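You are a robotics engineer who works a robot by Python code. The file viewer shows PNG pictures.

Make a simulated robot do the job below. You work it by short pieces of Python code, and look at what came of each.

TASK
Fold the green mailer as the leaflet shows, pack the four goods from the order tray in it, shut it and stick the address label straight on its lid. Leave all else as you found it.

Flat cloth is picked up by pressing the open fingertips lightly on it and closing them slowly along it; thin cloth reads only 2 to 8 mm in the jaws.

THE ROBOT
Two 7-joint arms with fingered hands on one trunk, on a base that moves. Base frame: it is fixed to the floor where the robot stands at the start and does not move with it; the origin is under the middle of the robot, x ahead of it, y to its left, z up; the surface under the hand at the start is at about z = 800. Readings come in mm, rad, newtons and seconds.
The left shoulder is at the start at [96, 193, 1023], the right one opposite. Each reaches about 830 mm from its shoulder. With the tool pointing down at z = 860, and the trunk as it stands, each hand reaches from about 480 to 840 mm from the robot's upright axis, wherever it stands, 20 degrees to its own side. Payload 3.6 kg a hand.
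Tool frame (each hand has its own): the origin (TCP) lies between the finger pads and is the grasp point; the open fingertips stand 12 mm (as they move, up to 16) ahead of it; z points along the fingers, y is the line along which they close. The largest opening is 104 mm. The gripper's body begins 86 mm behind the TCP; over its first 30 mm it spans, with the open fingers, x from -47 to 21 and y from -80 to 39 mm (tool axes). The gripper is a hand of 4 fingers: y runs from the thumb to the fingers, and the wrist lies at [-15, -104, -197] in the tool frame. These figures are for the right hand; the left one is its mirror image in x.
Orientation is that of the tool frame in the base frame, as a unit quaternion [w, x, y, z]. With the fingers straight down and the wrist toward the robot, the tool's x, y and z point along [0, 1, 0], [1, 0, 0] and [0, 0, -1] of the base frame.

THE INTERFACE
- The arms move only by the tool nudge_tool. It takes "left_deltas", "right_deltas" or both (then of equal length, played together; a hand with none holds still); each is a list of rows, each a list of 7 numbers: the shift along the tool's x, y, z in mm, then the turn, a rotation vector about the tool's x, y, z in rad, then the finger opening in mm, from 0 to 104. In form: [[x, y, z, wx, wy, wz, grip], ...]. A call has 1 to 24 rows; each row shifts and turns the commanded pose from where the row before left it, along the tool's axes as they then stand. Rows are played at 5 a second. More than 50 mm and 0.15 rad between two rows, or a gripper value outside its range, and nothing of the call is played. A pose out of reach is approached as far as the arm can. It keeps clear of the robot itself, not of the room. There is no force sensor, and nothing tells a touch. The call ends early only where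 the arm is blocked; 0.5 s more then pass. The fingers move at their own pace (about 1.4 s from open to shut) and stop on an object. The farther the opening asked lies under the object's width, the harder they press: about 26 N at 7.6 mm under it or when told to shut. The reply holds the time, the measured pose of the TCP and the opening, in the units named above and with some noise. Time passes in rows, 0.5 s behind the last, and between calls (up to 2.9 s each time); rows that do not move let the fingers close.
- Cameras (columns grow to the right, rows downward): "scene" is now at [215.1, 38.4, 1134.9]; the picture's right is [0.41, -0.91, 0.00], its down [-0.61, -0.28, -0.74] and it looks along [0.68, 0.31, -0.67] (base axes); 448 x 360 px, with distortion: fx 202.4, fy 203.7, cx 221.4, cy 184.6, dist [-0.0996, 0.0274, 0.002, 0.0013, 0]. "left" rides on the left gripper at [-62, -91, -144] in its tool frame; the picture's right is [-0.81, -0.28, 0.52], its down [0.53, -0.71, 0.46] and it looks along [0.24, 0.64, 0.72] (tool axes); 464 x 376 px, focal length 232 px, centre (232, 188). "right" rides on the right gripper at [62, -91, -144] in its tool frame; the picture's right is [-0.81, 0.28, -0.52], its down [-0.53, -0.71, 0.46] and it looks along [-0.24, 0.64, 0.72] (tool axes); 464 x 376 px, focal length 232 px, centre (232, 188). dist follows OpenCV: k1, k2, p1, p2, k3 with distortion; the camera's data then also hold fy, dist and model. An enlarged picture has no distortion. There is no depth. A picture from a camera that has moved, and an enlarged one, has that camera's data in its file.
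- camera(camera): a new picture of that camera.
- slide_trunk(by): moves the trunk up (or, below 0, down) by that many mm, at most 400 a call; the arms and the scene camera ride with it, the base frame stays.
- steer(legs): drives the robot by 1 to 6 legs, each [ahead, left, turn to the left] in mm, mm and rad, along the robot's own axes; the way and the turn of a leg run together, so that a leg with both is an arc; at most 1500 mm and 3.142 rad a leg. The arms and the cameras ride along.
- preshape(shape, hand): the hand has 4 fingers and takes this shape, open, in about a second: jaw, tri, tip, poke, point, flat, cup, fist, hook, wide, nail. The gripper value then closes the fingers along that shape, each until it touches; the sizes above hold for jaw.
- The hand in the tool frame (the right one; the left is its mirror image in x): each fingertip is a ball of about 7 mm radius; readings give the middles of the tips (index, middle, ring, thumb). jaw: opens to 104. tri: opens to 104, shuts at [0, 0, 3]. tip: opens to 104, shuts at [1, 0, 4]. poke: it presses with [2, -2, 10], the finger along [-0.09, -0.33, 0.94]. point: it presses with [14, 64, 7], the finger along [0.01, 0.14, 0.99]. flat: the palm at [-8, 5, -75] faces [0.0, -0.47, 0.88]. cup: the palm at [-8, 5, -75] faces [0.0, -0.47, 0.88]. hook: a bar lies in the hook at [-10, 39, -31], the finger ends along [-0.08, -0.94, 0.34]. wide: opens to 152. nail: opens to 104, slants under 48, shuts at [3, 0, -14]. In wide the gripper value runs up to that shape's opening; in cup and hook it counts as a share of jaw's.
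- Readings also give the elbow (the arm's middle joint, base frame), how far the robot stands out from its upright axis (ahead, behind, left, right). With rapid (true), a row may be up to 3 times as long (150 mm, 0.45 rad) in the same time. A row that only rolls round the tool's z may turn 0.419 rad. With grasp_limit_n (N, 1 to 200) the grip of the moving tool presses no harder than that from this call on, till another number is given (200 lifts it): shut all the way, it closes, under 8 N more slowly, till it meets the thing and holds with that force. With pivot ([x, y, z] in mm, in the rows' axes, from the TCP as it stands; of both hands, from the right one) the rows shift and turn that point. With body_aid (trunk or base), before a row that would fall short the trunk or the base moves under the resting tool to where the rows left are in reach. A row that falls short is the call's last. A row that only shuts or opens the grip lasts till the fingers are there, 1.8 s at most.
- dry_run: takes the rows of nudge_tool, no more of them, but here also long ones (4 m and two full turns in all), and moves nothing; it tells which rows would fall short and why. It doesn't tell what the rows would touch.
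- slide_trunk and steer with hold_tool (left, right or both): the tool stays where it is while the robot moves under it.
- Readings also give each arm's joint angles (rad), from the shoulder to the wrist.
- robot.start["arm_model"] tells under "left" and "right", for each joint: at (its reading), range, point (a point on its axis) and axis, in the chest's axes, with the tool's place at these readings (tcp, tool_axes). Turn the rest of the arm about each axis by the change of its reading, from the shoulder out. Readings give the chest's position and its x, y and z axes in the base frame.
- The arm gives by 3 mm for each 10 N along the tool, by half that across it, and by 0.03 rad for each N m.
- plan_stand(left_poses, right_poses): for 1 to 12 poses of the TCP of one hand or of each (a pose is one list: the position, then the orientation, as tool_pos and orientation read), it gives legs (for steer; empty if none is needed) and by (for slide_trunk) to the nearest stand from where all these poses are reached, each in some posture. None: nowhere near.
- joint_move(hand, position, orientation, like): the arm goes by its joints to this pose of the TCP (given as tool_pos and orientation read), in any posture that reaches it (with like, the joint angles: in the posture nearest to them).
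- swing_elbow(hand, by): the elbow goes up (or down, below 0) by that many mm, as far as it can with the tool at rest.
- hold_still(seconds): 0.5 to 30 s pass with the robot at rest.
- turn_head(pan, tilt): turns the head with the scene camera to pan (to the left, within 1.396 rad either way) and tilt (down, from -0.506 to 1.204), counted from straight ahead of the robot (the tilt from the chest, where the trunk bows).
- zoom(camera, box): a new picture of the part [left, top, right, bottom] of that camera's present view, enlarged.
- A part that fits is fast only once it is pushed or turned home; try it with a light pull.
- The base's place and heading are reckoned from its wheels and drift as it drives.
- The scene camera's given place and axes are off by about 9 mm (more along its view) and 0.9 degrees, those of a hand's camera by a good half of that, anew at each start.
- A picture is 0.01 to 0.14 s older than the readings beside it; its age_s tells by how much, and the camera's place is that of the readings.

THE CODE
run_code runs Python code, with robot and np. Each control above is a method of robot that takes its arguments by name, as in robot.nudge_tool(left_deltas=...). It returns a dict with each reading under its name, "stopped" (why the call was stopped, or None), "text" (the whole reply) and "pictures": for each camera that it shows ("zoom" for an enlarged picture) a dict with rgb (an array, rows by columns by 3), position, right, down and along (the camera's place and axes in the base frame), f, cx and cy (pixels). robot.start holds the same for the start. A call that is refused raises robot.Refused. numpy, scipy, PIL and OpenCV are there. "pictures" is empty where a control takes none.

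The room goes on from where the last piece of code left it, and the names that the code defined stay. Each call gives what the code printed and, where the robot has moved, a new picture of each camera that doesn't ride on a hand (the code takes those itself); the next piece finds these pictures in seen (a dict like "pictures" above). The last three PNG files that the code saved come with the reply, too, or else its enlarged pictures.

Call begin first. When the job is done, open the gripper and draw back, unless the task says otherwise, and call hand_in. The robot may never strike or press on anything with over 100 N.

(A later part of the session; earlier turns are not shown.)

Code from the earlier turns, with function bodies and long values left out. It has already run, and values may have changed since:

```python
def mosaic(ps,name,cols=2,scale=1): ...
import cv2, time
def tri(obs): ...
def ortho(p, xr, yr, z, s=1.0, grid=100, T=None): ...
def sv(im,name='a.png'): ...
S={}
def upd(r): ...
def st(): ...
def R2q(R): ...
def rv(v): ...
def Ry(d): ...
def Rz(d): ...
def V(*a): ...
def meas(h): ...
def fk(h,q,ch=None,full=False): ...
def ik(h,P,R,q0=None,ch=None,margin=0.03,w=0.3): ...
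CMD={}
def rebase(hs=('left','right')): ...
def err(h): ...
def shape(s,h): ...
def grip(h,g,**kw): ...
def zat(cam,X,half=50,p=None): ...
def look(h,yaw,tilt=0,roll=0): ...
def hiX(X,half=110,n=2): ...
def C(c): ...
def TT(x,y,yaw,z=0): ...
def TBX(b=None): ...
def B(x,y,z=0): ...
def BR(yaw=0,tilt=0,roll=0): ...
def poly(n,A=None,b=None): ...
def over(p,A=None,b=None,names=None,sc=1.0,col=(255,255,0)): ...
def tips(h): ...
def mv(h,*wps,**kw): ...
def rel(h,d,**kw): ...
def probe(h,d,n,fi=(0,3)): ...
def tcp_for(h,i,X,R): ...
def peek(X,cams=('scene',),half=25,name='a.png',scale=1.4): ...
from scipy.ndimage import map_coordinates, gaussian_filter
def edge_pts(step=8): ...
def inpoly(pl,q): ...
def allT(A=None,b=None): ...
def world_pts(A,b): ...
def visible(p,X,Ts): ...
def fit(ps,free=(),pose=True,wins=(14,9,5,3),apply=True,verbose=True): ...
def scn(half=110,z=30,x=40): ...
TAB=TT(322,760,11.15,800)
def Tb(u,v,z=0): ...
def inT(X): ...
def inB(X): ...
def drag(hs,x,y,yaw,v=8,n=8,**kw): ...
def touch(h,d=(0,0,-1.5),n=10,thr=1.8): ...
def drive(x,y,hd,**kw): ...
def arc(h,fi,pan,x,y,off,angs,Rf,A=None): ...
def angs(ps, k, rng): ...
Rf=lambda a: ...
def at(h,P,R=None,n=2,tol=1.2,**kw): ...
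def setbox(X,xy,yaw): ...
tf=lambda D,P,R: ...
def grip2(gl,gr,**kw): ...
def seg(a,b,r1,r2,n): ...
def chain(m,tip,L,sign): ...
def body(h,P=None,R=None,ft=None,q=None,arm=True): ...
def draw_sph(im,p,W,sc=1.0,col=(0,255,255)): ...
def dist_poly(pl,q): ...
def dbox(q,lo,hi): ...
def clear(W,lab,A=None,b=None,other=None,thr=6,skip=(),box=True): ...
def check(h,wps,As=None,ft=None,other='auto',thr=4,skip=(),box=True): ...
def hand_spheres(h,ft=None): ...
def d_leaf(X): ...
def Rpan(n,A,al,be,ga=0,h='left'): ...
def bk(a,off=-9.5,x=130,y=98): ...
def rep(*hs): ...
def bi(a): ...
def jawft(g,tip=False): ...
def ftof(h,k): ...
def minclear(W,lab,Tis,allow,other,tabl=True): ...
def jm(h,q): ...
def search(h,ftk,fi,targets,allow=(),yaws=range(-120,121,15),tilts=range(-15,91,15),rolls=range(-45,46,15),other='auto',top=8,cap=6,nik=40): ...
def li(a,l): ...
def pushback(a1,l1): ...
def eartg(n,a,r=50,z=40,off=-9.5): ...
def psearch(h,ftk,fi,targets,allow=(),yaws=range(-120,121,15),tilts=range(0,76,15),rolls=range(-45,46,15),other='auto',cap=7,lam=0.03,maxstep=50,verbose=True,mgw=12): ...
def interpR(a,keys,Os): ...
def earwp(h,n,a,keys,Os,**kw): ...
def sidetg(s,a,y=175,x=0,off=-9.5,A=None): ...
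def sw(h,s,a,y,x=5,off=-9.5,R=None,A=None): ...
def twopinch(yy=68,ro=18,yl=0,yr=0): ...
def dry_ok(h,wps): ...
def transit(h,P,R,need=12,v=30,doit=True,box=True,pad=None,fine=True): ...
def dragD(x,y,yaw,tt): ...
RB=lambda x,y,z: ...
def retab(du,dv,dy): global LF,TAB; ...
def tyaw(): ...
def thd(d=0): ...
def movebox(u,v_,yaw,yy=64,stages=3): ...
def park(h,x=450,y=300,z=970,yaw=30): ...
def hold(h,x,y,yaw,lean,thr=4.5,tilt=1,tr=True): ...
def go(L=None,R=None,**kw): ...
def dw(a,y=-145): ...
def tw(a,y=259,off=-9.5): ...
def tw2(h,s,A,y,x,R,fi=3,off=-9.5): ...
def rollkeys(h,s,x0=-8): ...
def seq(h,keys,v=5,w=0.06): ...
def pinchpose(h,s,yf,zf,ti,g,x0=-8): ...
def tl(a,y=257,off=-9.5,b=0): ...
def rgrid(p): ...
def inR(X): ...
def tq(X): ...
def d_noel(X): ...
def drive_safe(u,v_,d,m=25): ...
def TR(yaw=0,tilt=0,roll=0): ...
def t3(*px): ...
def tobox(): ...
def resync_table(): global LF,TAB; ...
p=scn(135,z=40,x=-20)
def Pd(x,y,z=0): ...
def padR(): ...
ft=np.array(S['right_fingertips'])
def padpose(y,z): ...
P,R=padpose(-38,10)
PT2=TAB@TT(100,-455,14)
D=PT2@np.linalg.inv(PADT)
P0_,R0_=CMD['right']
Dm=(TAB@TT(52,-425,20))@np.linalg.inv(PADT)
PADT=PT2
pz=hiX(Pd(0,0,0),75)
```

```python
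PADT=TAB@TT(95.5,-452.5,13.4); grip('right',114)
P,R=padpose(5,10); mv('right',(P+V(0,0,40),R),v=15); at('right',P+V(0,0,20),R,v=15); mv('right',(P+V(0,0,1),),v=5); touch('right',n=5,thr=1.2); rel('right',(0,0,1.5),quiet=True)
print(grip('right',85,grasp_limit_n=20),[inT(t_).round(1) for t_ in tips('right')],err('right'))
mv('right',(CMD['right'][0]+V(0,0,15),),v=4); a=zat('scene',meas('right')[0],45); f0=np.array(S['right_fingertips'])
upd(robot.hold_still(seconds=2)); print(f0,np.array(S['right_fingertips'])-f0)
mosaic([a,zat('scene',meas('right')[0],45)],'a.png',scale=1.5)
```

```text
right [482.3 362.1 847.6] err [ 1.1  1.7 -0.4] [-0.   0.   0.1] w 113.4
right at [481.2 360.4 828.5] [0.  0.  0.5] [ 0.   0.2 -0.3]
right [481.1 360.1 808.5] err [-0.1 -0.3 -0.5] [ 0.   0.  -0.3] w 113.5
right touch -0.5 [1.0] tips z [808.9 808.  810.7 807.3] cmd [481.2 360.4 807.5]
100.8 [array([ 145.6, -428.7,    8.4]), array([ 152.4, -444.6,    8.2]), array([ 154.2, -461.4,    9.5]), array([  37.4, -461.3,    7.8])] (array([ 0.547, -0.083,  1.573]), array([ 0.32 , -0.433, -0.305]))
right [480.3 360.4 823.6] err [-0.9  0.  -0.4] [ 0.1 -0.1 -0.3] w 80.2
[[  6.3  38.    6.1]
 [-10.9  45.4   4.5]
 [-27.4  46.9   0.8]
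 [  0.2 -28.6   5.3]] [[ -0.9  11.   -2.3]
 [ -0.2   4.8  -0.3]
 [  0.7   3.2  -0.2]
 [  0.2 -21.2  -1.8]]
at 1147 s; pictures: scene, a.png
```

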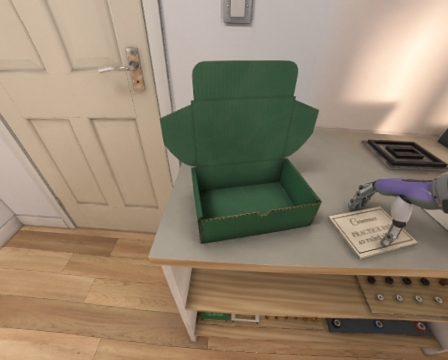

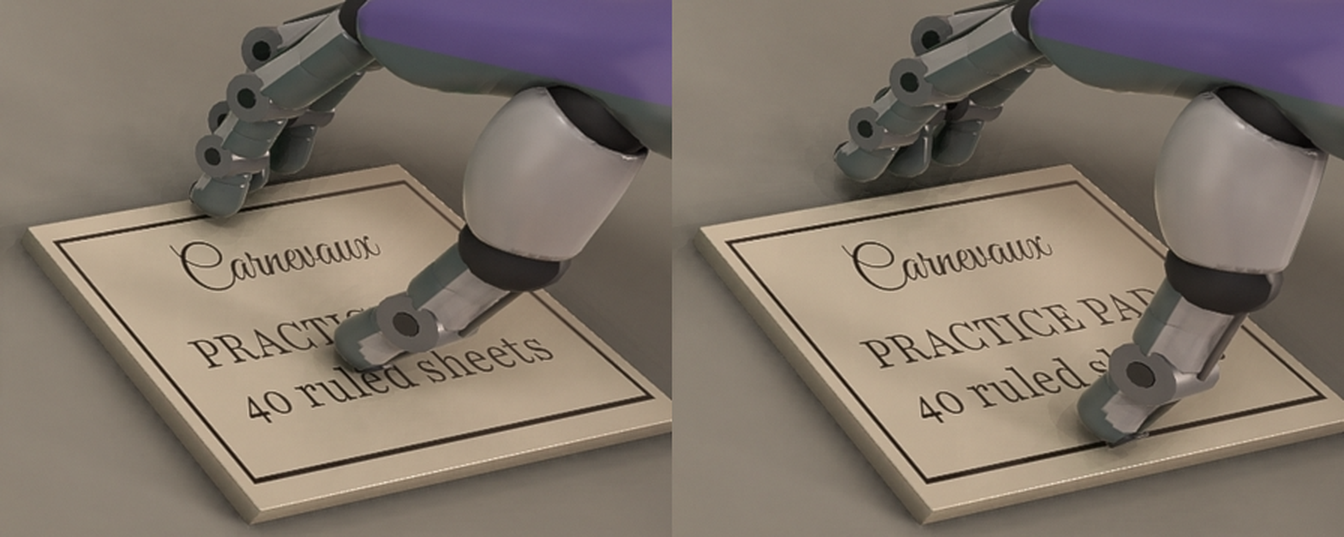

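```python
rel('right',(0,0,45),quiet=True); grip('right',116)
def findpad(p,T0,z=8,show=True):
    # fit the bright top face by edge search in an ortho view
    s_=2.5; im=ortho(p,(-80,80),(-100,100),z,s_,0,T0).astype(np.float32); g=im[...,0]+im[...,1]*0.5-im[...,2]*0.8; g=gaussian_filter(im.sum(-1),1.0)
    best=None
    pts=[(x,y) for x in(-46.5,46.5) for y in np.linspace(-66,66,30)]+[(x,y) for y in(-68.3,68.3) for x in np.linspace(-44,44,22)]; pts=np.array(pts)
    dk=gaussian_filter(g,5)-g
    for a in np.arange(-10,10.1,0.5):
        q=pts@Rz(a)[:2,:2].T
        dx,dy=np.meshgrid(np.arange(-20,20.1,0.5),np.arange(-20,20.1,0.5),indexing='ij')
        sc=np.clip(map_coordinates(dk,[(80-q[:,0]-dx[...,None])*s_,(100-q[:,1]-dy[...,None])*s_],order=1),-20,80).mean(-1); k=np.unravel_index(sc.argmax(),sc.shape)
        if best is None or sc[k]>best[0]: best=(sc[k],dx[k],dy[k],a)
    print('pad',np.round(best,1)); T=T0@TT(*best[1:])
    if show: 
        o=ortho(p,(-80,80),(-100,100),z,s_,0,T); cv2.rectangle(o,(int(26*s_),int(27.5*s_)),(int(174*s_),int(132.5*s_)),(255,0,0),1); sv(o,'pad.png')
    return T
mv('right',(CMD['right'][0]+V(0,-90,20),),v=20)
PADT=findpad(hiX(Pd(0,0,0),75),PADT); print(inT(Pd(0,0)))
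```

```text
right [479.  269.6 887.8] err [-2.2 -0.8 -1.2] [ 0.  -0.3 -0.3] w 115.8
pad [ 50.9 -10.5  -1.5   2.5]
[  85.633 -456.393    0.   ]
at 1150 s; pictures: scene, pad.png
```

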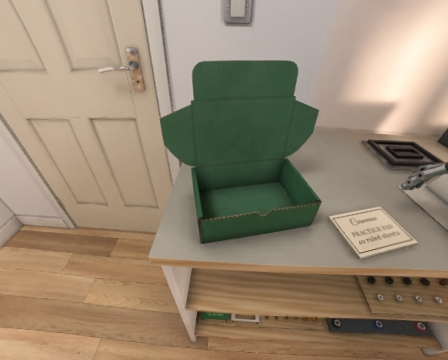

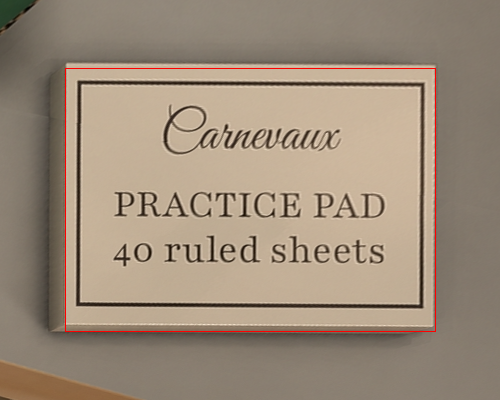

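```python
PADT=PADT@TT(2,0,0); grip('right',114)
P,R=padpose(5,10); mv('right',(P+V(0,0,40),R),v=20); at('right',P+V(0,0,20),R,v=15); mv('right',(P+V(0,0,1),),v=5); touch('right',n=5,thr=1.2); rel('right',(0,0,2),quiet=True)
print(grip('right',92,grasp_limit_n=8),[inT(t_).round(1) for t_ in tips('right')])
PT2=TAB@TT(33,-445,15); D=PT2@np.linalg.inv(PADT); P0_,R0_=CMD['right']
mv('right',tf(D,P0_,R0_),v=4); PADT=PT2
grip('right',120); rel('right',(0,0,70),quiet=True); mv('right',(CMD['right'][0]+V(0,-110,30),),v=20)
pz=hiX(Pd(0,0,0),75); PADT=findpad(pz,PADT,show=False)@TT(2,0,0); print(inT(Pd(0,0)),inT(Pd(-52.5,45))); sv(ortho(pz,(-70,130),(-560,-330),8,3,20,TAB),'a.png')
```

```text
right [473.3 354.4 847.5] err [-0.1 -0.2 -1.6] [-0.  -0.  -0.5] w 115.9
right at [473.3 355.6 829.6] [-0.1  1.   0.5] [-0.1 -0.   0.1]
right [474.6 355.5 811.5] err [1.2 0.9 1.4] [-0.1 -0.   0.1] w 115.9
right touch 1.4 [-2.0, 0.4, 3.7] tips z [810.5 809.1 809.9 807.1] cmd [473.4 354.6 805.6]
111.2 [array([ 140.8, -428.8,    9. ]), array([ 148.3, -444.5,    7.4]), array([ 149.7, -460.3,    7.8]), array([  29.8, -466.7,    6.4])]
right [420.9 352.7 810.5] err [3.  0.8 2.9] [ 0.  -0.6  0.1] w 99.4
right [419.1 241.6 905.6] err [ 1.2 -0.3 -2. ] [ 0.3 -0.4 -0.1] w 121.4
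pad [52.1  1.  -0.5  0. ]
[  36.027 -444.707    0.   ] [ -26.331 -414.828    0.   ]
at 1166 s; pictures: scene, a.png
```

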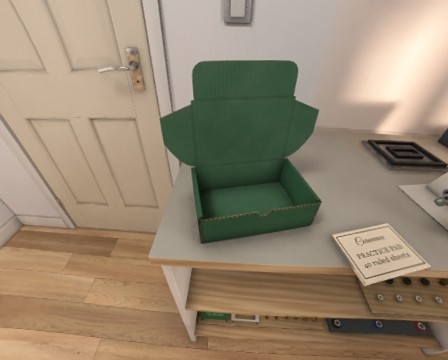

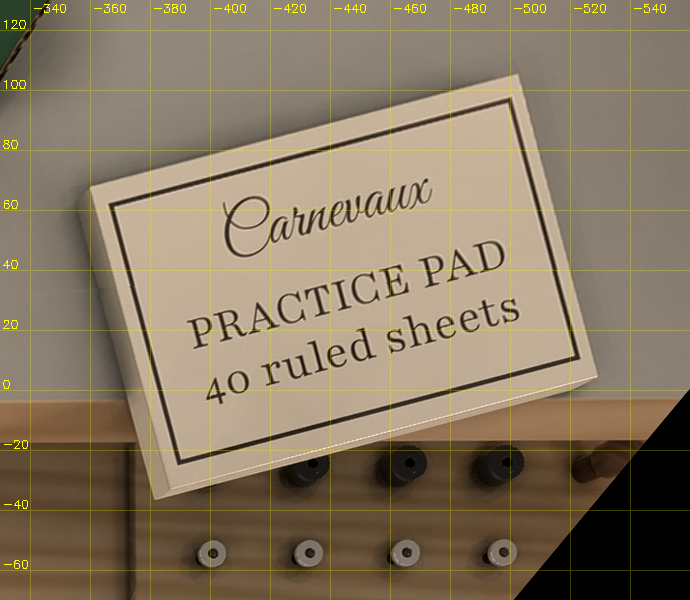

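```python
PADinT=np.linalg.inv(TAB)@PADT; BOXT=np.linalg.inv(TAB)@TBX()
park('right',450,300,1020,20)
drive_safe(-830,-300,0)
shape('jaw','left'); grip('left',36)
RL=TR(-22,90); P=RB(420,-60,830)
ql=np.array([0.5,0.3,-0.6,1.5,0.3,1.0,0]); q,e=ik('left',P,RL,ql); print(q,e)
q2,e=ik('left',RB(508,-105,804),RL,q); print(q2,e,inR(fk('left',q2,full=True)[2][3]))
```

```text
drive clearance (np.float64(159.7649427121382), 'x-dustR')
robot [-458.9, 271.3, 0.246] None
[ 0.361  0.172 -0.745  1.967  0.435  0.656 -0.633] 8.600668774481698e-05
[ 0.581 -0.05  -0.656  1.593  0.277  0.678 -0.439] 0.00010135502742323539 [103.048 159.861 724.279]
at 1175 s; pictures: scene
```

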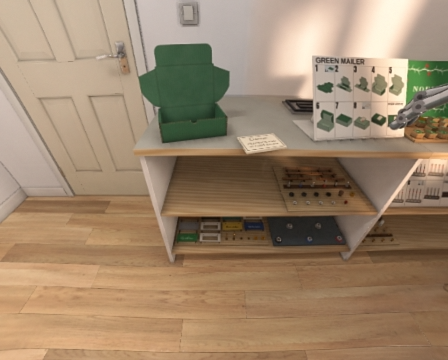

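```python
P=RB(410,30,804); ql=np.array([0.5,0.6,-0.8,1.7,0.6,0.8,-0.5]); q,e=ik('left',P,RL,ql); print(q,e)
upd(robot.joint_move(hand='left',position=list(map(float,P)),orientation=R2q(RL),like=list(map(float,q)))); rebase(); print(S['stopped'],S['left_joint angles'],inR(S['left_elbow']))
drive_safe(-520,-380,0)
upd(robot.turn_head(pan=0,tilt=0.8))
p=scn(115,z=70,x=20); fit([p],[],wins=(25,14,9,5,3)); resync_table(); PADT=TAB@PADinT
pz=hiX(Pd(0,0,0),75); PADT=findpad(pz,PADT,show=False)@TT(2,0,0); print(inT(Pd(0,0)),inT(Pd(-52.5,45))); sv(ortho(pz,(-130,130),(-560,-280),0,3,20,TAB),'a.png')
```

```text
[ 0.374  0.516 -0.764  2.011  0.672  0.873 -0.639] 8.59483031277596e-05
Traceback (most recent call last):
  File "code134", line 2, in <module>
    upd(robot.joint_move(hand='left',position=list(map(float,P)),orientation=R2q(RL),like=list(map(float,q)))); rebase(); print(S['stopped'],S['left_joint angles'],inR(S['left_elbow']))
        ~~~~~~~~~~~~~~~~^^^^^^^^^^^^^^^^^^^^^^^^^^^^^^^^^^^^^^^^^^^^^^^^^^^^^^^^^^^^^^^^^^^^^^^^^^^^^^^^^^^^^
Refused: it found no way there; nothing moved
at 1175 s; pictures: scene
```

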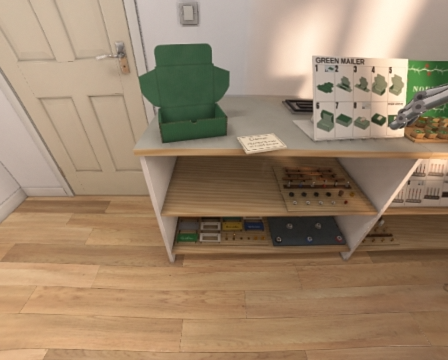

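```python
print(S['left_joint angles'])
def jmove(h,P,R,like):
    q,e=ik(h,P,R,np.array(like,float))
    try:
        upd(robot.joint_move(hand=h,position=list(map(float,P)),orientation=R2q(R),like=list(map(float,q)))); rebase(); print('ok',S['stopped'],S[h+'_joint angles'],inR(S[h+'_elbow']).round()); return True
    except robot.Refused as ex: print('refused',q.round(2),round(e,1),ex); return False
for P in (RB(560,200,880),RB(600,250,950),RB(560,100,830)):
    if jmove('left',P,RL,[0.7,0.5,-0.6,1.7,0.5,0.7,-0.4]): break
```

```text
[1.719, 2.197, -0.777, 2.238, 2.466, -0.586, -0.473]
refused [ 0.6   0.75 -0.34  1.89  0.79  0.66 -0.12] 0.0 it found no way there; nothing moved
refused [ 0.75  0.87 -0.26  1.86  0.88  0.54 -0.01] 0.0 it found no way there; nothing moved
refused [ 0.66  0.47 -0.49  1.78  0.62  0.66 -0.24] 0.0 it found no way there; nothing moved
at 1175 s; pictures: scene
```

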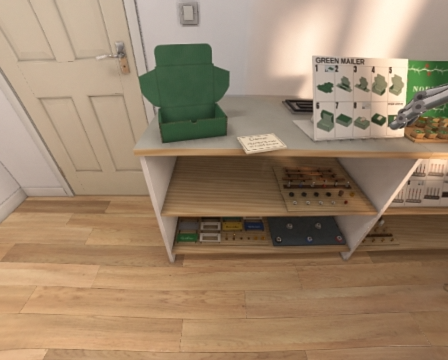

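```python
mv('left',(RB(540,200,900),TR(-15,20)))
upd(robot.swing_elbow(hand='left',by=-250)); rebase(['left']); print(S['left_joint angles'],inR(S['left_elbow']).round())
for P in (RB(560,150,860),RB(580,200,900)):
    if jmove('left',P,RL,[0.7,0.5,-0.6,1.7,0.5,0.7,-0.4]): break
```

```text
left [ 17.7 596.5 899.7] err [ 1.6 -0.3 -0.3] [-0.   0.1  0.2] w 38.2
[1.127, 0.278, 0.103, 2.307, 0.525, -1.794, 0.026] [264. 281. 788.]
refused [ 0.62  0.6  -0.4   1.86  0.69  0.63 -0.17] 0.0 it found no way there; nothing moved
refused [ 0.68  0.74 -0.33  1.87  0.8   0.59 -0.11] 0.0 it found no way there; nothing moved
at 1180 s; pictures: scene
```

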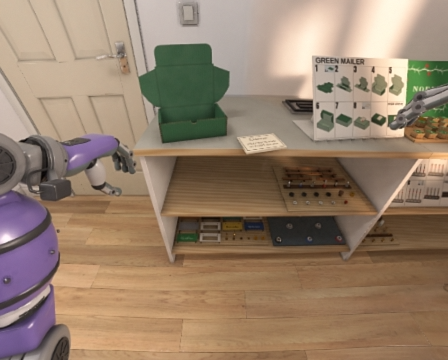

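```python
q0=np.array(S['left_joint angles']); q1,e=ik('left',RB(480,60,830),RL,np.array([0.5,0.4,-0.6,1.8,0.5,0.7,-0.4])); print(q1)
wps=[fk('left',q0+(q1-q0)*t) for t in np.linspace(0,1,13)[1:]]
print([inR(w_[0]).round() for w_ in wps]); print(dry_ok('left',wps))
```

```text
[ 0.433  0.431 -0.517  1.986  0.569  0.662 -0.386]
[array([561., 180., 895.]), array([577., 160., 889.]), array([588., 140., 883.]), array([594., 120., 877.]), array([595., 102., 871.]), array([591.,  85., 865.]), array([583.,  72., 859.]), array([570.,  62., 853.]), array([553.,  55., 847.]), array([532.,  53., 842.]), array([508.,  54., 836.]), array([480.,  60., 830.])]
(True, 'every row is in reach')
at 1180 s; pictures: scene
```

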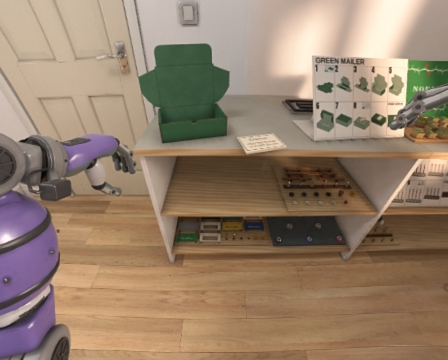

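```python
LEVELPATH=[(np.linalg.inv(Rz(np.degrees(S['robot x, y, heading'][2])))@w_[1],inR(w_[0])) for w_ in [CMD['left']]+wps]
mv('left',*wps,(RB(420,10,804),RL)); print(S['left_joint angles'],inR(S['left_elbow']).round())
drive_safe(-520,-380,0)
upd(robot.turn_head(pan=0,tilt=0.8))
p=scn(115,z=70,x=20); fit([p],[],wins=(25,14,9,5,3)); resync_table(); PADT=TAB@PADinT
pz=hiX(Pd(0,0,0),75); PADT=findpad(pz,PADT,show=False)@TT(2,0,0); print(inT(Pd(0,0)),inT(Pd(-52.5,45))); sv(ortho(pz,(-130,130),(-560,-280),0,3,20,TAB),'a.png')
```

```text
left [-55.8 384.  804.3] err [-1.8  0.7  0.3] [ 0.2 -0.   0.3] w 38.3
  WARN left [0.339, 0.384, -0.682, 1.979, 0.518, 0.785, -0.545]
[0.339, 0.384, -0.682, 1.979, 0.518, 0.785, -0.545] [ 34. 293. 747.]
drive clearance (np.float64(88.06841464768175), 'x-table')
robot [-127.8, 275.6, 0.239] None
{'x': 458.4, 'y': 625.7, 'yaw': 28.6} n 274 med 0.68
drift [-0.5  5.6] -0.27
pad [51.   0.  -2.5  0.5]
[  38.601 -446.587    0.   ] [ -24.015 -417.253    0.   ]
at 1187 s; pictures: scene, a.png
```

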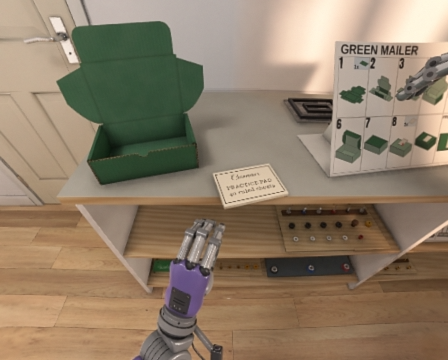

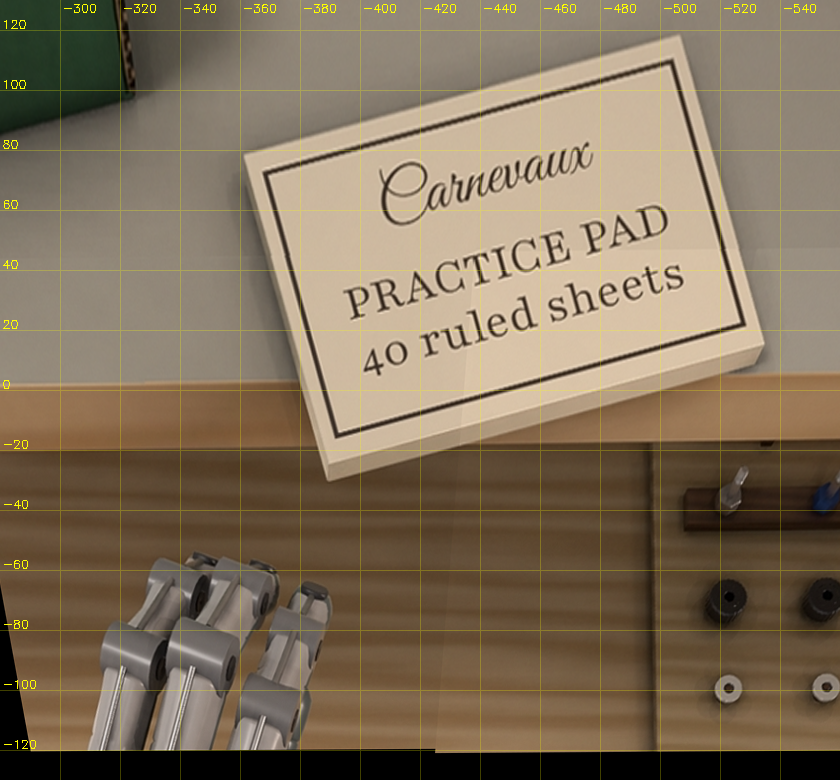

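```python
RL=TR(-22,90); P=Tb(-8.5,-408,4)-RL@V(0,0,3)
at('left',P-RL[:,2]*45,RL,v=15); mv('left',(P,),v=6)
print(grip('left',0,grasp_limit_n=20),[inT(t_).round(1) for t_ in tips('left')])
PADinL=np.linalg.inv(np.r_[np.c_[meas('left')[1],meas('left')[0]],[[0,0,0,1]]])@PADT
mv('left',(CMD['left'][0]+V(0,0,12),),(CMD['left'][0]+V(0,0,32)+TAB[:3,0]*25,),v=4); print(S['left_width'])
peek(meas('left')[0]+TAB[:3,0]*30-TAB[:3,1]*30,('scene','left','right'),half=60,scale=1.2);
```

```text
WARN left [0.461, 0.311, -0.675, 1.876, 0.531, 0.738, -0.517]
  WARN left [0.457, 0.314, -0.675, 1.887, 0.538, 0.73, -0.51]
  WARN left [0.454, 0.314, -0.675, 1.888, 0.536, 0.731, -0.511]
left at [320.  386.3 803.8] [ 0.3  1.4 -0.2] [-0.4  0.3 -0.3]
left [362.6 378.6 804.1] err [-1.6  0.1  0.1] [-0.3  0.3 -0.2] w 38.3
  WARN left [0.569, 0.241, -0.674, 1.775, 0.539, 0.7, -0.489]
4.9 [array([ -12.4, -411.8,   13.4]), array([  -7. , -396.6,   13.6]), array([  -3.9, -380.5,   13.1]), array([ -12.1, -407.3,   -5. ])]
left [387.1 383.9 837.9] err [-1.4 -0.6  1.9] [-0.2 -0.2 -0.2] w 4.1
  WARN left [0.627, 0.208, -0.63, 1.815, 0.565, 0.588, -0.499]
4.1
at 1196 s; pictures: scene, a.png
```

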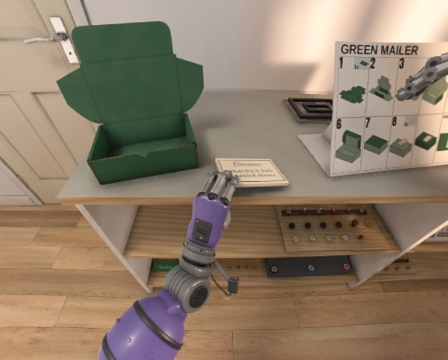

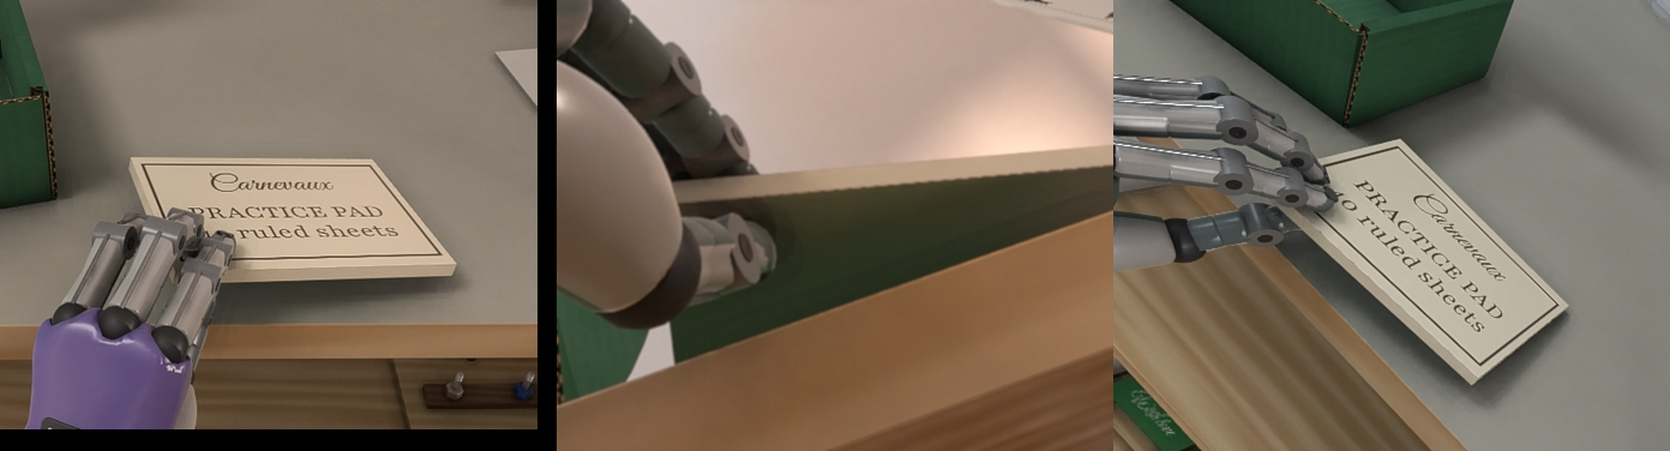

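```python
import inspect
st()
```

```text
time 1196.0; stopped None; left_tool_pos [387.1, 383.9, 837.9]; left_orientation [0.537, 0.533, 0.462, 0.462]; left_width 4.1; right_tool_pos [381.8, 103.5, 1019.5]; right_orientation [0.043, 0.466, 0.88, 0.081]; right_width 121.4; robot x, y, heading [-127.0, 278.2, 0.243]; chest position [-52.1, 296.1, 1047.4]; trunk travel left (down, up) [-263.0, 273.0];
at 1196 s; pictures: none, as the robot has not moved
```

```python
p=C('scene'); sv(p['rgb'],'s.png')
ph=hiX(Tb(40,-470,20),110); sv(ph['rgb'],'h.png')
pr=C('right'); pl=C('left'); mosaic([pl,pr],'a.png',cols=2,scale=1.4)
print(PADinL.round(2)); print(inT(meas('left')[0]), tips('left'))
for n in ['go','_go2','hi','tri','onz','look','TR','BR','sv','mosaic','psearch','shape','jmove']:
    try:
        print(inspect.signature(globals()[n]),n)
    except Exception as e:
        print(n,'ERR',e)
```

```text
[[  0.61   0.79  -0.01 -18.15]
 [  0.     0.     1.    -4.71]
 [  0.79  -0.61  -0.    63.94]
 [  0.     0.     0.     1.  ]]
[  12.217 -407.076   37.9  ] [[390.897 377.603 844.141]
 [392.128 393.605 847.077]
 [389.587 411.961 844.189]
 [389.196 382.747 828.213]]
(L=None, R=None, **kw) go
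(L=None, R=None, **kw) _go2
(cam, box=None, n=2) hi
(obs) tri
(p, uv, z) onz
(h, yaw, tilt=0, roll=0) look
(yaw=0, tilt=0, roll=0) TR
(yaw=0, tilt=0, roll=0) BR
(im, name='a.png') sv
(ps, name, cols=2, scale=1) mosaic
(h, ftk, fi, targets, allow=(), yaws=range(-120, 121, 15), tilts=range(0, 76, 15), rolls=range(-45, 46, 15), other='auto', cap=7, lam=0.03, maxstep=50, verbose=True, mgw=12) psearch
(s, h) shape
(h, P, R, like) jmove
at 1196 s; pictures: s.png, h.png, a.png
```

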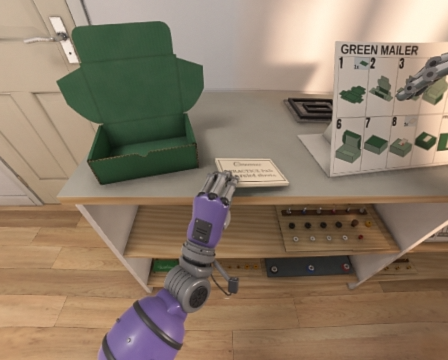

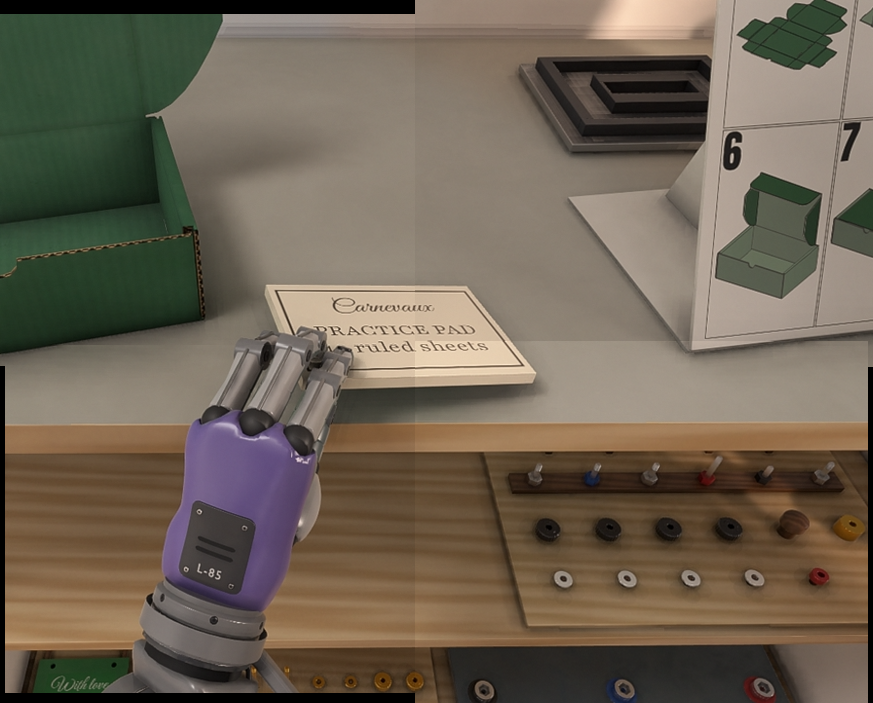

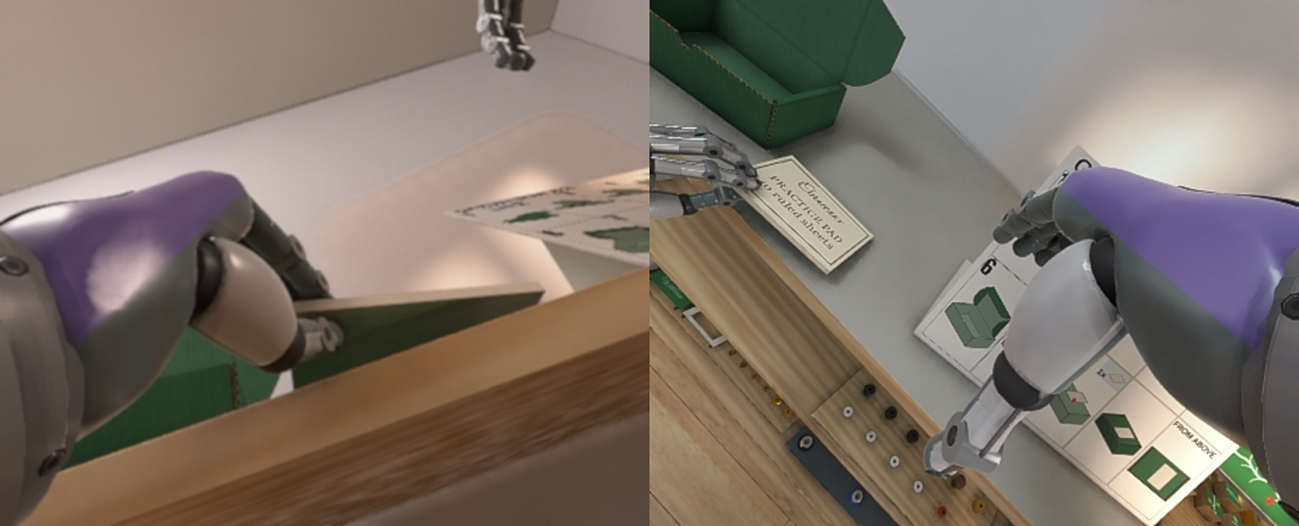

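```python
X=Tb(50,-470,25)
p1=zat('scene',X,50); p2=zat('right',X,65)
print(p1['rgb'].shape,p2['rgb'].shape)
sv(cv2.resize(p1['rgb'],None,fx=2,fy=2,interpolation=cv2.INTER_CUBIC),'a.png'); sv(cv2.resize(p2['rgb'],None,fx=2,fy=2,interpolation=cv2.INTER_CUBIC),'b.png')
```

```text
(358, 448, 3) (376, 464, 3)
at 1196 s; pictures: a.png, b.png
```

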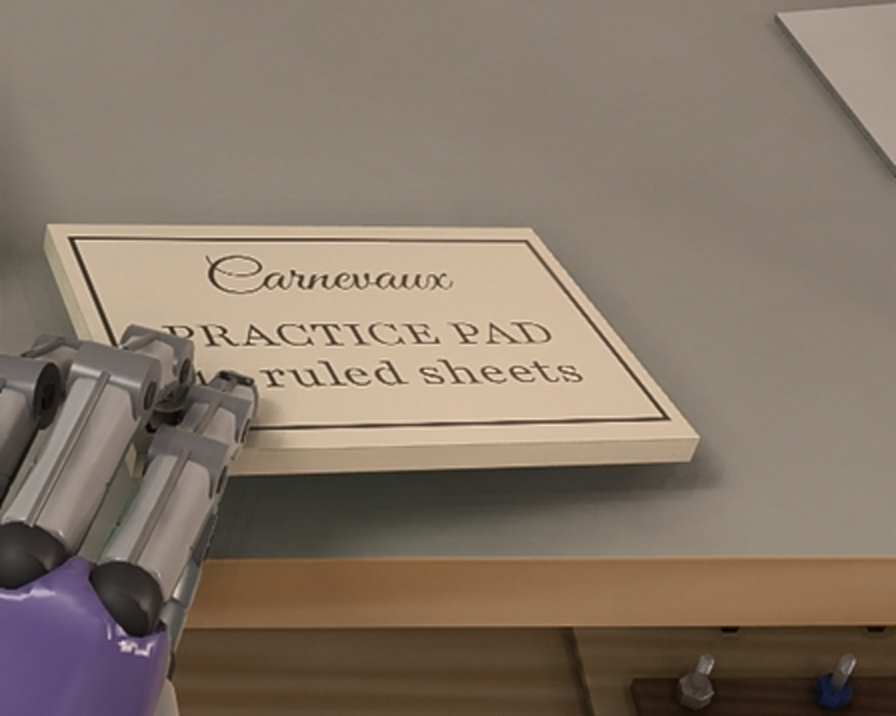

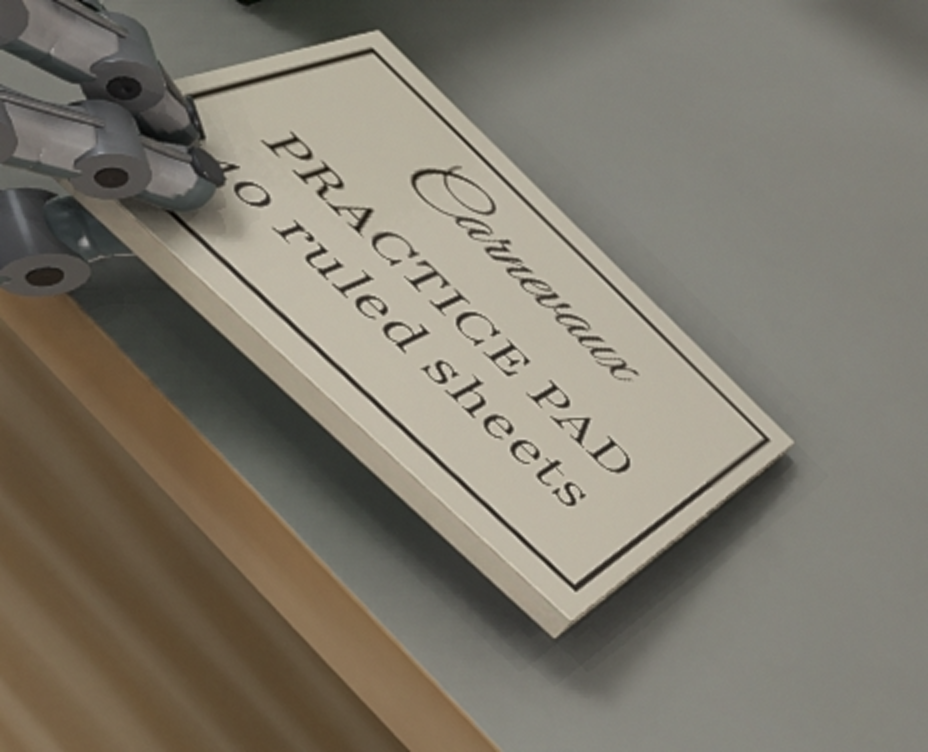

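```python
def h2(uv): return ((uv[0]+0.5)/2-0.5,(uv[1]+0.5)/2-0.5)
cs={'FL':((46,225),(380,31)),'FR':((531,229),(794,442)),'NR':((699,436),(571,624))}
XC={}
for k,(a,b) in cs.items():
    X,e=tri([(p1,h2(a)),(p2,h2(b))]); XC[k]=X; print(k,inT(X).round(1),np.round(e,1))
print(np.linalg.norm(XC['FL']-XC['FR']),np.linalg.norm(XC['FR']-XC['NR']))
ey=XC['FL']-XC['FR']; ey/=np.linalg.norm(ey); ex=XC['FR']-XC['NR']; ex-=ey*(ex@ey); ex/=np.linalg.norm(ex); ez=np.cross(ex,ey)
print(ex,ey,ez,np.degrees(np.arccos(ez[2])))
print(inT((XC['FL']+XC['NR'])/2), inT(XC['FL']+XC['NR']-XC['FR']))
print(np.array(S['right_fingertips']))
```

```text
FL [ 101.6 -367.4   28.2] [0.3 0.3]
FR [ 130.3 -511.1    5.5] [0.4 0.4]
NR [  29.2 -534.5   18.8] [0.4 0.4]
148.31143346062623 104.63101799886245
[ 0.889  0.439 -0.129] [-0.42   0.895  0.153] [ 0.182 -0.082  0.98 ] 11.5210001569377
[  65.422 -450.935   23.487] [   0.496 -390.781   41.465]
[[  6.2  66.3  -2.2]
 [-11.6  67.6  -1.3]
 [-27.6  68.1  -3.9]
 [  0.5 -66.4  -3.7]]
at 1196 s; pictures: none, as the robot has not moved
```

```python
P0,R0=CMD['left']
fw=R0[:,2]; lf=R0[:,0]
R1=rv(fw*np.radians(6))@rv(lf*np.radians(4))@R0
print(R0.round(2)); print(R1.round(2))
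print(dry_ok('left',[(P0+V(0,0,9),R1)]))
mv('left',(P0+V(0,0,9),R1),v=3,w=0.03)
X=Tb(60,-455,28)
p1=zat('scene',X,50); p2=zat('right',X,65)
sv(cv2.resize(p1['rgb'],None,fx=2,fy=2,interpolation=cv2.INTER_CUBIC),'a.png'); sv(cv2.resize(p2['rgb'],None,fx=2,fy=2,interpolation=cv2.INTER_CUBIC),'b.png'); st()
```

```text
[[ 0.14  0.    0.99]
 [ 0.99 -0.   -0.14]
 [ 0.    1.   -0.  ]]
[[ 0.14  0.05  0.99]
 [ 0.98 -0.11 -0.13]
 [ 0.1   0.99 -0.07]]
(True, 'every row is in reach')
left [385.7 385.2 844.9] err [-2.8  0.7 -0.1] [ 0.  -0.1  0.3] w 3.1
  WARN left [0.602, 0.22, -0.585, 1.918, 0.557, 0.41, -0.581]
time 1197.5; stopped None; left_tool_pos [385.7, 385.2, 844.9]; left_orientation [0.489, 0.574, 0.452, 0.477]; left_width 3.1; right_tool_pos [381.7, 103.5, 1019.4]; right_orientation [0.043, 0.466, 0.88, 0.081]; right_width 121.4; robot x, y, heading [-127.0, 278.2, 0.243]; chest position [-52.2, 296.1, 1047.4]; trunk travel left (down, up) [-263.0, 273.0];
at 1197 s; pictures: scene, a.png, b.png
```

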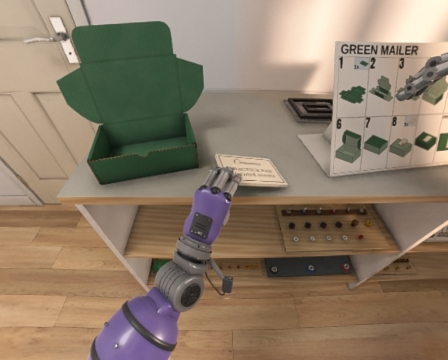

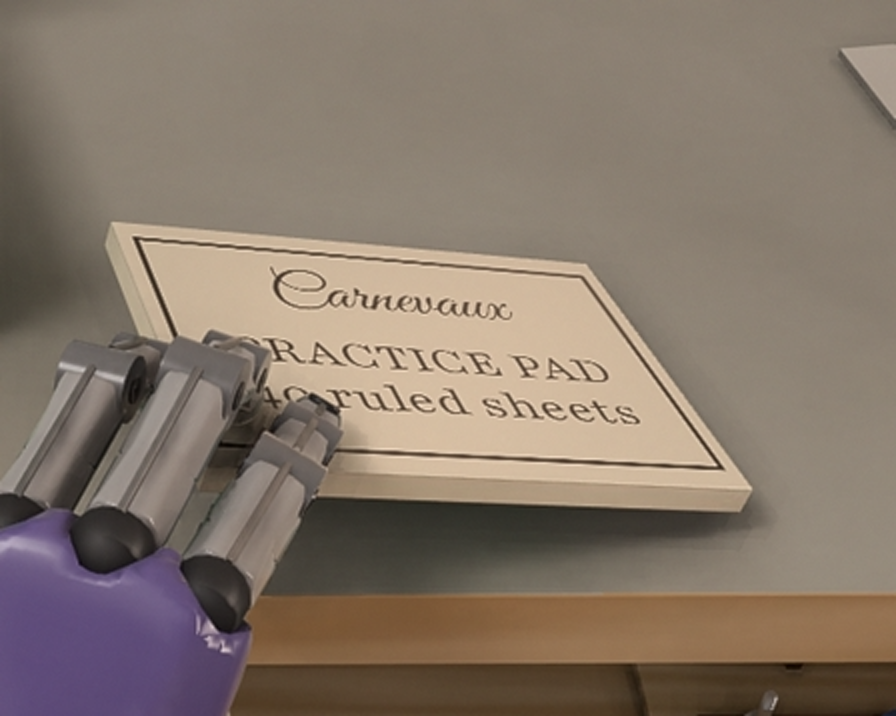

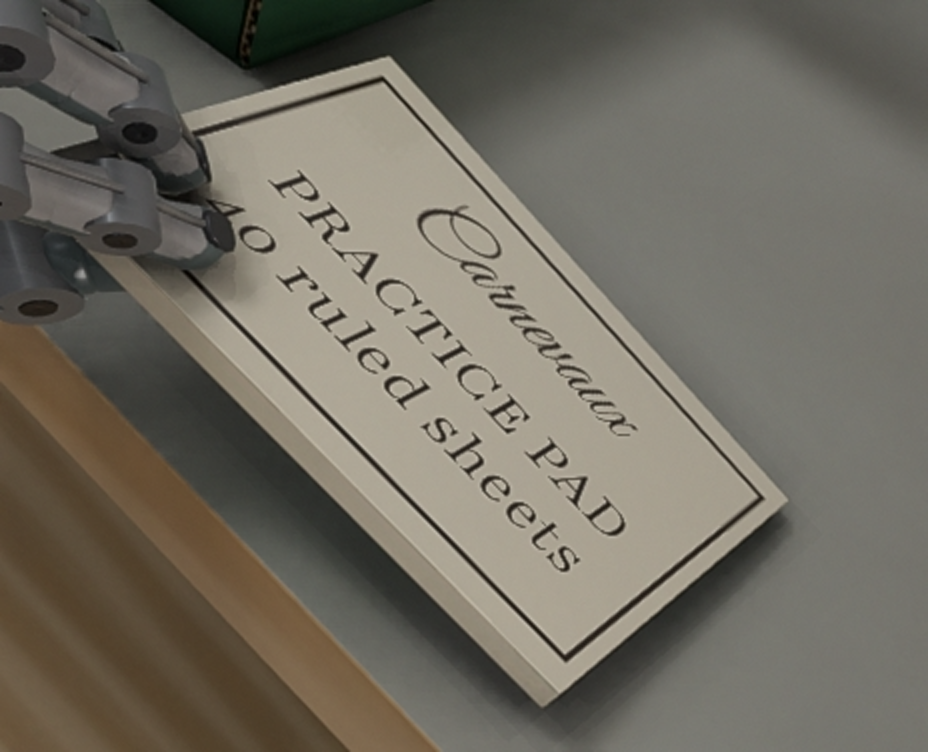

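```python
cs={'FL':((112,222),(389,56)),'FR':((586,264),(789,500)),'NR':((752,489),(560,693))}
XC={}
for k,(a,b) in cs.items():
    X,e=tri([(p1,h2(a)),(p2,h2(b))]); XC[k]=X; print(k,inT(X).round(1),np.round(e,1))
ey=XC['FL']-XC['FR']; ey/=np.linalg.norm(ey); ex=XC['FR']-XC['NR']; ex-=ey*(ex@ey); ex/=np.linalg.norm(ex); ez=np.cross(ex,ey)
print(ex,ey,ez,np.degrees(np.arccos(ez[2])))
PADT=np.eye(4); PADT[:3,:3]=np.c_[ex,ey,ez]; PADT[:3,3]=(XC['FL']+XC['NR'])/2+V(0,0,1.5)-ez*8
print(inT(Pd(0,0,0)),inT(Pd(52.5,0,4)),inT(Pd(-52.5,0,4)))
def padR(): return PADT[:3,:3]@look(0,0,1.2,0)@Ry(5)
for y in (0,4,8,12):
    P,R=padpose(y,0)
    ft=np.array(S['right_fingertips']); W=ft@R.T+P
    q,e=ik('right',P,R,np.array(S['right_joint angles']))
    print(y,inT(P).round(1),[ (np.linalg.inv(PADT)@np.r_[w,1])[:3].round(1) for w in W],W[:,2].round(1),e,q.round(2))
    print(minclear(*body('right',P,R,hand_spheres('right'),q),{n:np.linalg.inv(T) for n,T in allT().items()},(),None), minclear(*body('right',P+V(0,0,0),R,hand_spheres('right'),q),{},(),body('left')[0]))
```

```text
FL [  99.7 -368.5   42.8] [0.1 0.1]
FR [ 130.8 -508.7    5.4] [0.3 0.3]
NR [  29.  -532.7   13.9] [0.2 0.2]
[ 0.884  0.461 -0.079] [-0.43   0.867  0.252] [ 0.185 -0.189  0.964] 15.327545499784666
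[  63.265 -448.82    22.132] [ 114.646 -437.325   21.845] [  12.957 -462.137   30.135]
0 [  62.3 -447.8   18.7] [array([65.8,  6.3,  0.4]), array([ 67.2, -11.3,  -2. ]), array([ 67.7, -27.5,  -0.8]), array([-66.9,   0.5,  -1.4])] [818.9 812.  809.1 826.2] 0.00031847555223620964 [ 1.36  0.37 -0.45  1.84  0.77 -1.61  0.58]
(np.float64(1.087829169284305), 't2-table') (np.float64(1.087829169284305), 't2-table')
4 [  61.5 -444.    19.7] [array([65.8, 10.3,  0.4]), array([67.2, -7.3, -2. ]), array([ 67.7, -23.5,  -0.8]), array([-66.9,   4.5,  -1.4])] [819.9 813.  810.1 827.2] 0.00039035855909990954 [ 1.36  0.35 -0.44  1.84  0.76 -1.63  0.58]
(np.float64(2.0969132193292808), 't2-table') (np.float64(2.0969132193292808), 't2-table')
8 [  60.6 -440.2   20.7] [array([65.8, 14.3,  0.4]), array([67.2, -3.3, -2. ]), array([ 67.7, -19.5,  -0.8]), array([-66.9,   8.5,  -1.4])] [821.  814.1 811.1 828.2] 0.00035781664179546736 [ 1.35  0.32 -0.42  1.84  0.73 -1.65  0.57]
(np.float64(3.105997269374143), 't2-table') (np.float64(3.105997269374143), 't2-table')
12 [  59.8 -436.4   21.7] [array([65.8, 18.3,  0.4]), array([67.2,  0.7, -2. ]), array([ 67.7, -15.5,  -0.8]), array([-66.9,  12.5,  -1.4])] [822.  815.1 812.1 829.3] 0.00029353156015074017 [ 1.33  0.27 -0.38  1.84  0.68 -1.69  0.54]
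(np.float64(4.115081319419119), 't2-table') (np.float64(4.115081319419119), 't2-table')
at 1197 s; pictures: none, as the robot has not moved
```

```python
grip('right',103); FT103=np.array(S['right_fingertips']); print(FT103,S['right_width'])
grip('right',122); print(np.array(S['right_fingertips']))
def padpose(y,z):
    ft=FT103; R=padR(); return (Pd(0,y,z)-R@V(0,(ft[:3,1].mean()+ft[3,1])/2,ft[3,2]),R)
P,R=padpose(2,2)
print([ (np.linalg.inv(PADT)@np.r_[w,1])[:3].round(1) for w in FT103@R.T+P],(FT103@R.T+P)[:,2])
for dz in (0,30,60):
    Pp=P+PADT[:3,2]*dz; q,e=ik('right',Pp,R,np.array(S['right_joint angles']))
    W,lab=body('right',Pp,R,hand_spheres('right'),q); o=body('left')[0]
    d=(np.linalg.norm(W[:,None,:3]-o[None,:,:3],axis=-1)-o[None,:,3]).min(1)-W[:,3]; print(dz,e,d.min(),lab[d.argmin()])
transit('right',P+PADT[:3,2]*45,R)
peek(Pd(0,0,4),('scene','right'),half=55)
```

```text
[[  5.7  59.    4.3]
 [-10.3  57.9   4.7]
 [-26.5  59.3   0.3]
 [  0.7 -59.2   0.2]] 100.0
[[  6.   67.9  -1.8]
 [-11.1  68.4  -0.5]
 [-27.8  67.9  -5.7]
 [ -0.9 -69.1  -3.9]]
[array([59.3,  8. , -0.3]), array([58.2, -7.9, -2.2]), array([ 59.6, -24.4,   0.8]), array([-59. ,   2.7,   0.8])] [819.144 813.464 812.084 828.264]
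0 0.0005461469248330425 37.27961350405777 t3
30 0.0034885338962748307 41.98744966199168 t3
60 0.001327620080049003 55.39604933123128 t3
right at [455.3 348.6 868.7] [0.6 0.1 0.6] [ 0.2 -0.1  0.1]
at 1204 s; pictures: scene, a.png
```

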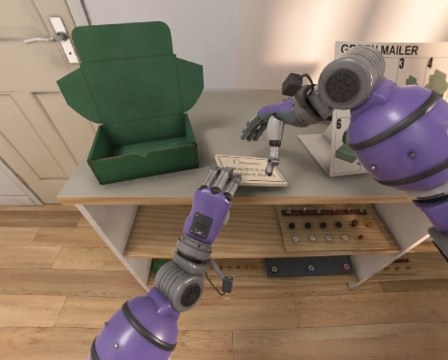

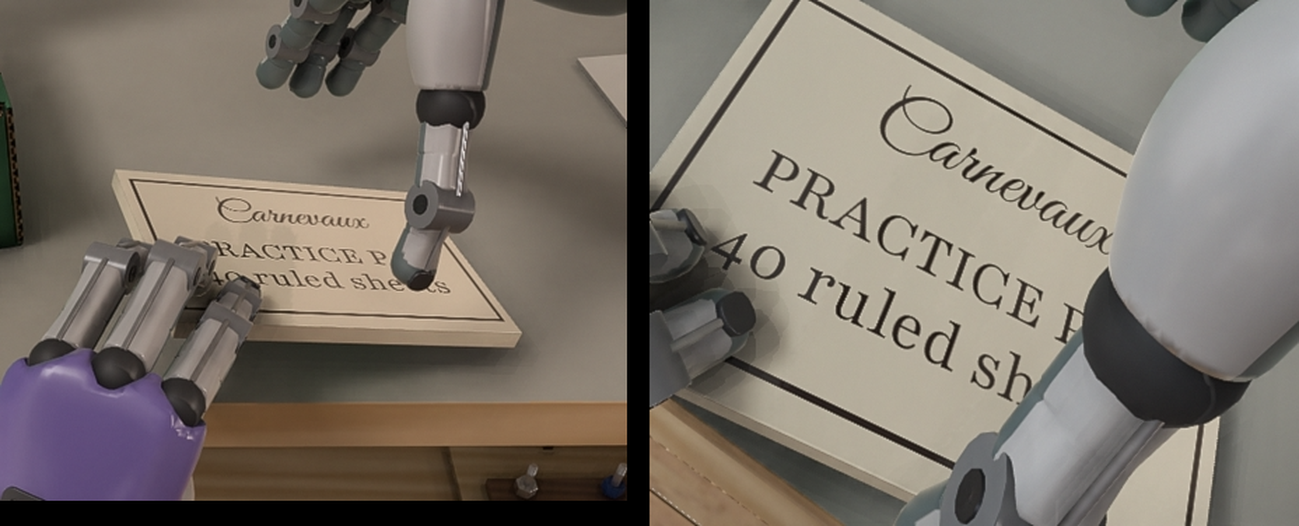

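```python
P,R=padpose(2,3)
at('right',P,R,v=8)
grip('right',113)
print([ (np.linalg.inv(PADT)@np.r_[w,1])[:3].round(1) for w in tips('right')])
peek(Pd(0,0,4),('scene','right','left'),half=45)
```

```text
right at [446.9 356.6 826.3] [ 0.3 -0.2  0.6] [ 0.1 -0.   0.1]
[array([63.1,  8.8,  4.7]), array([63.7, -9.4,  2.8]), array([ 64.6, -25.1,   4.2]), array([-62.7,   1.4,   3.7])]
at 1207 s; pictures: scene, a.png
```

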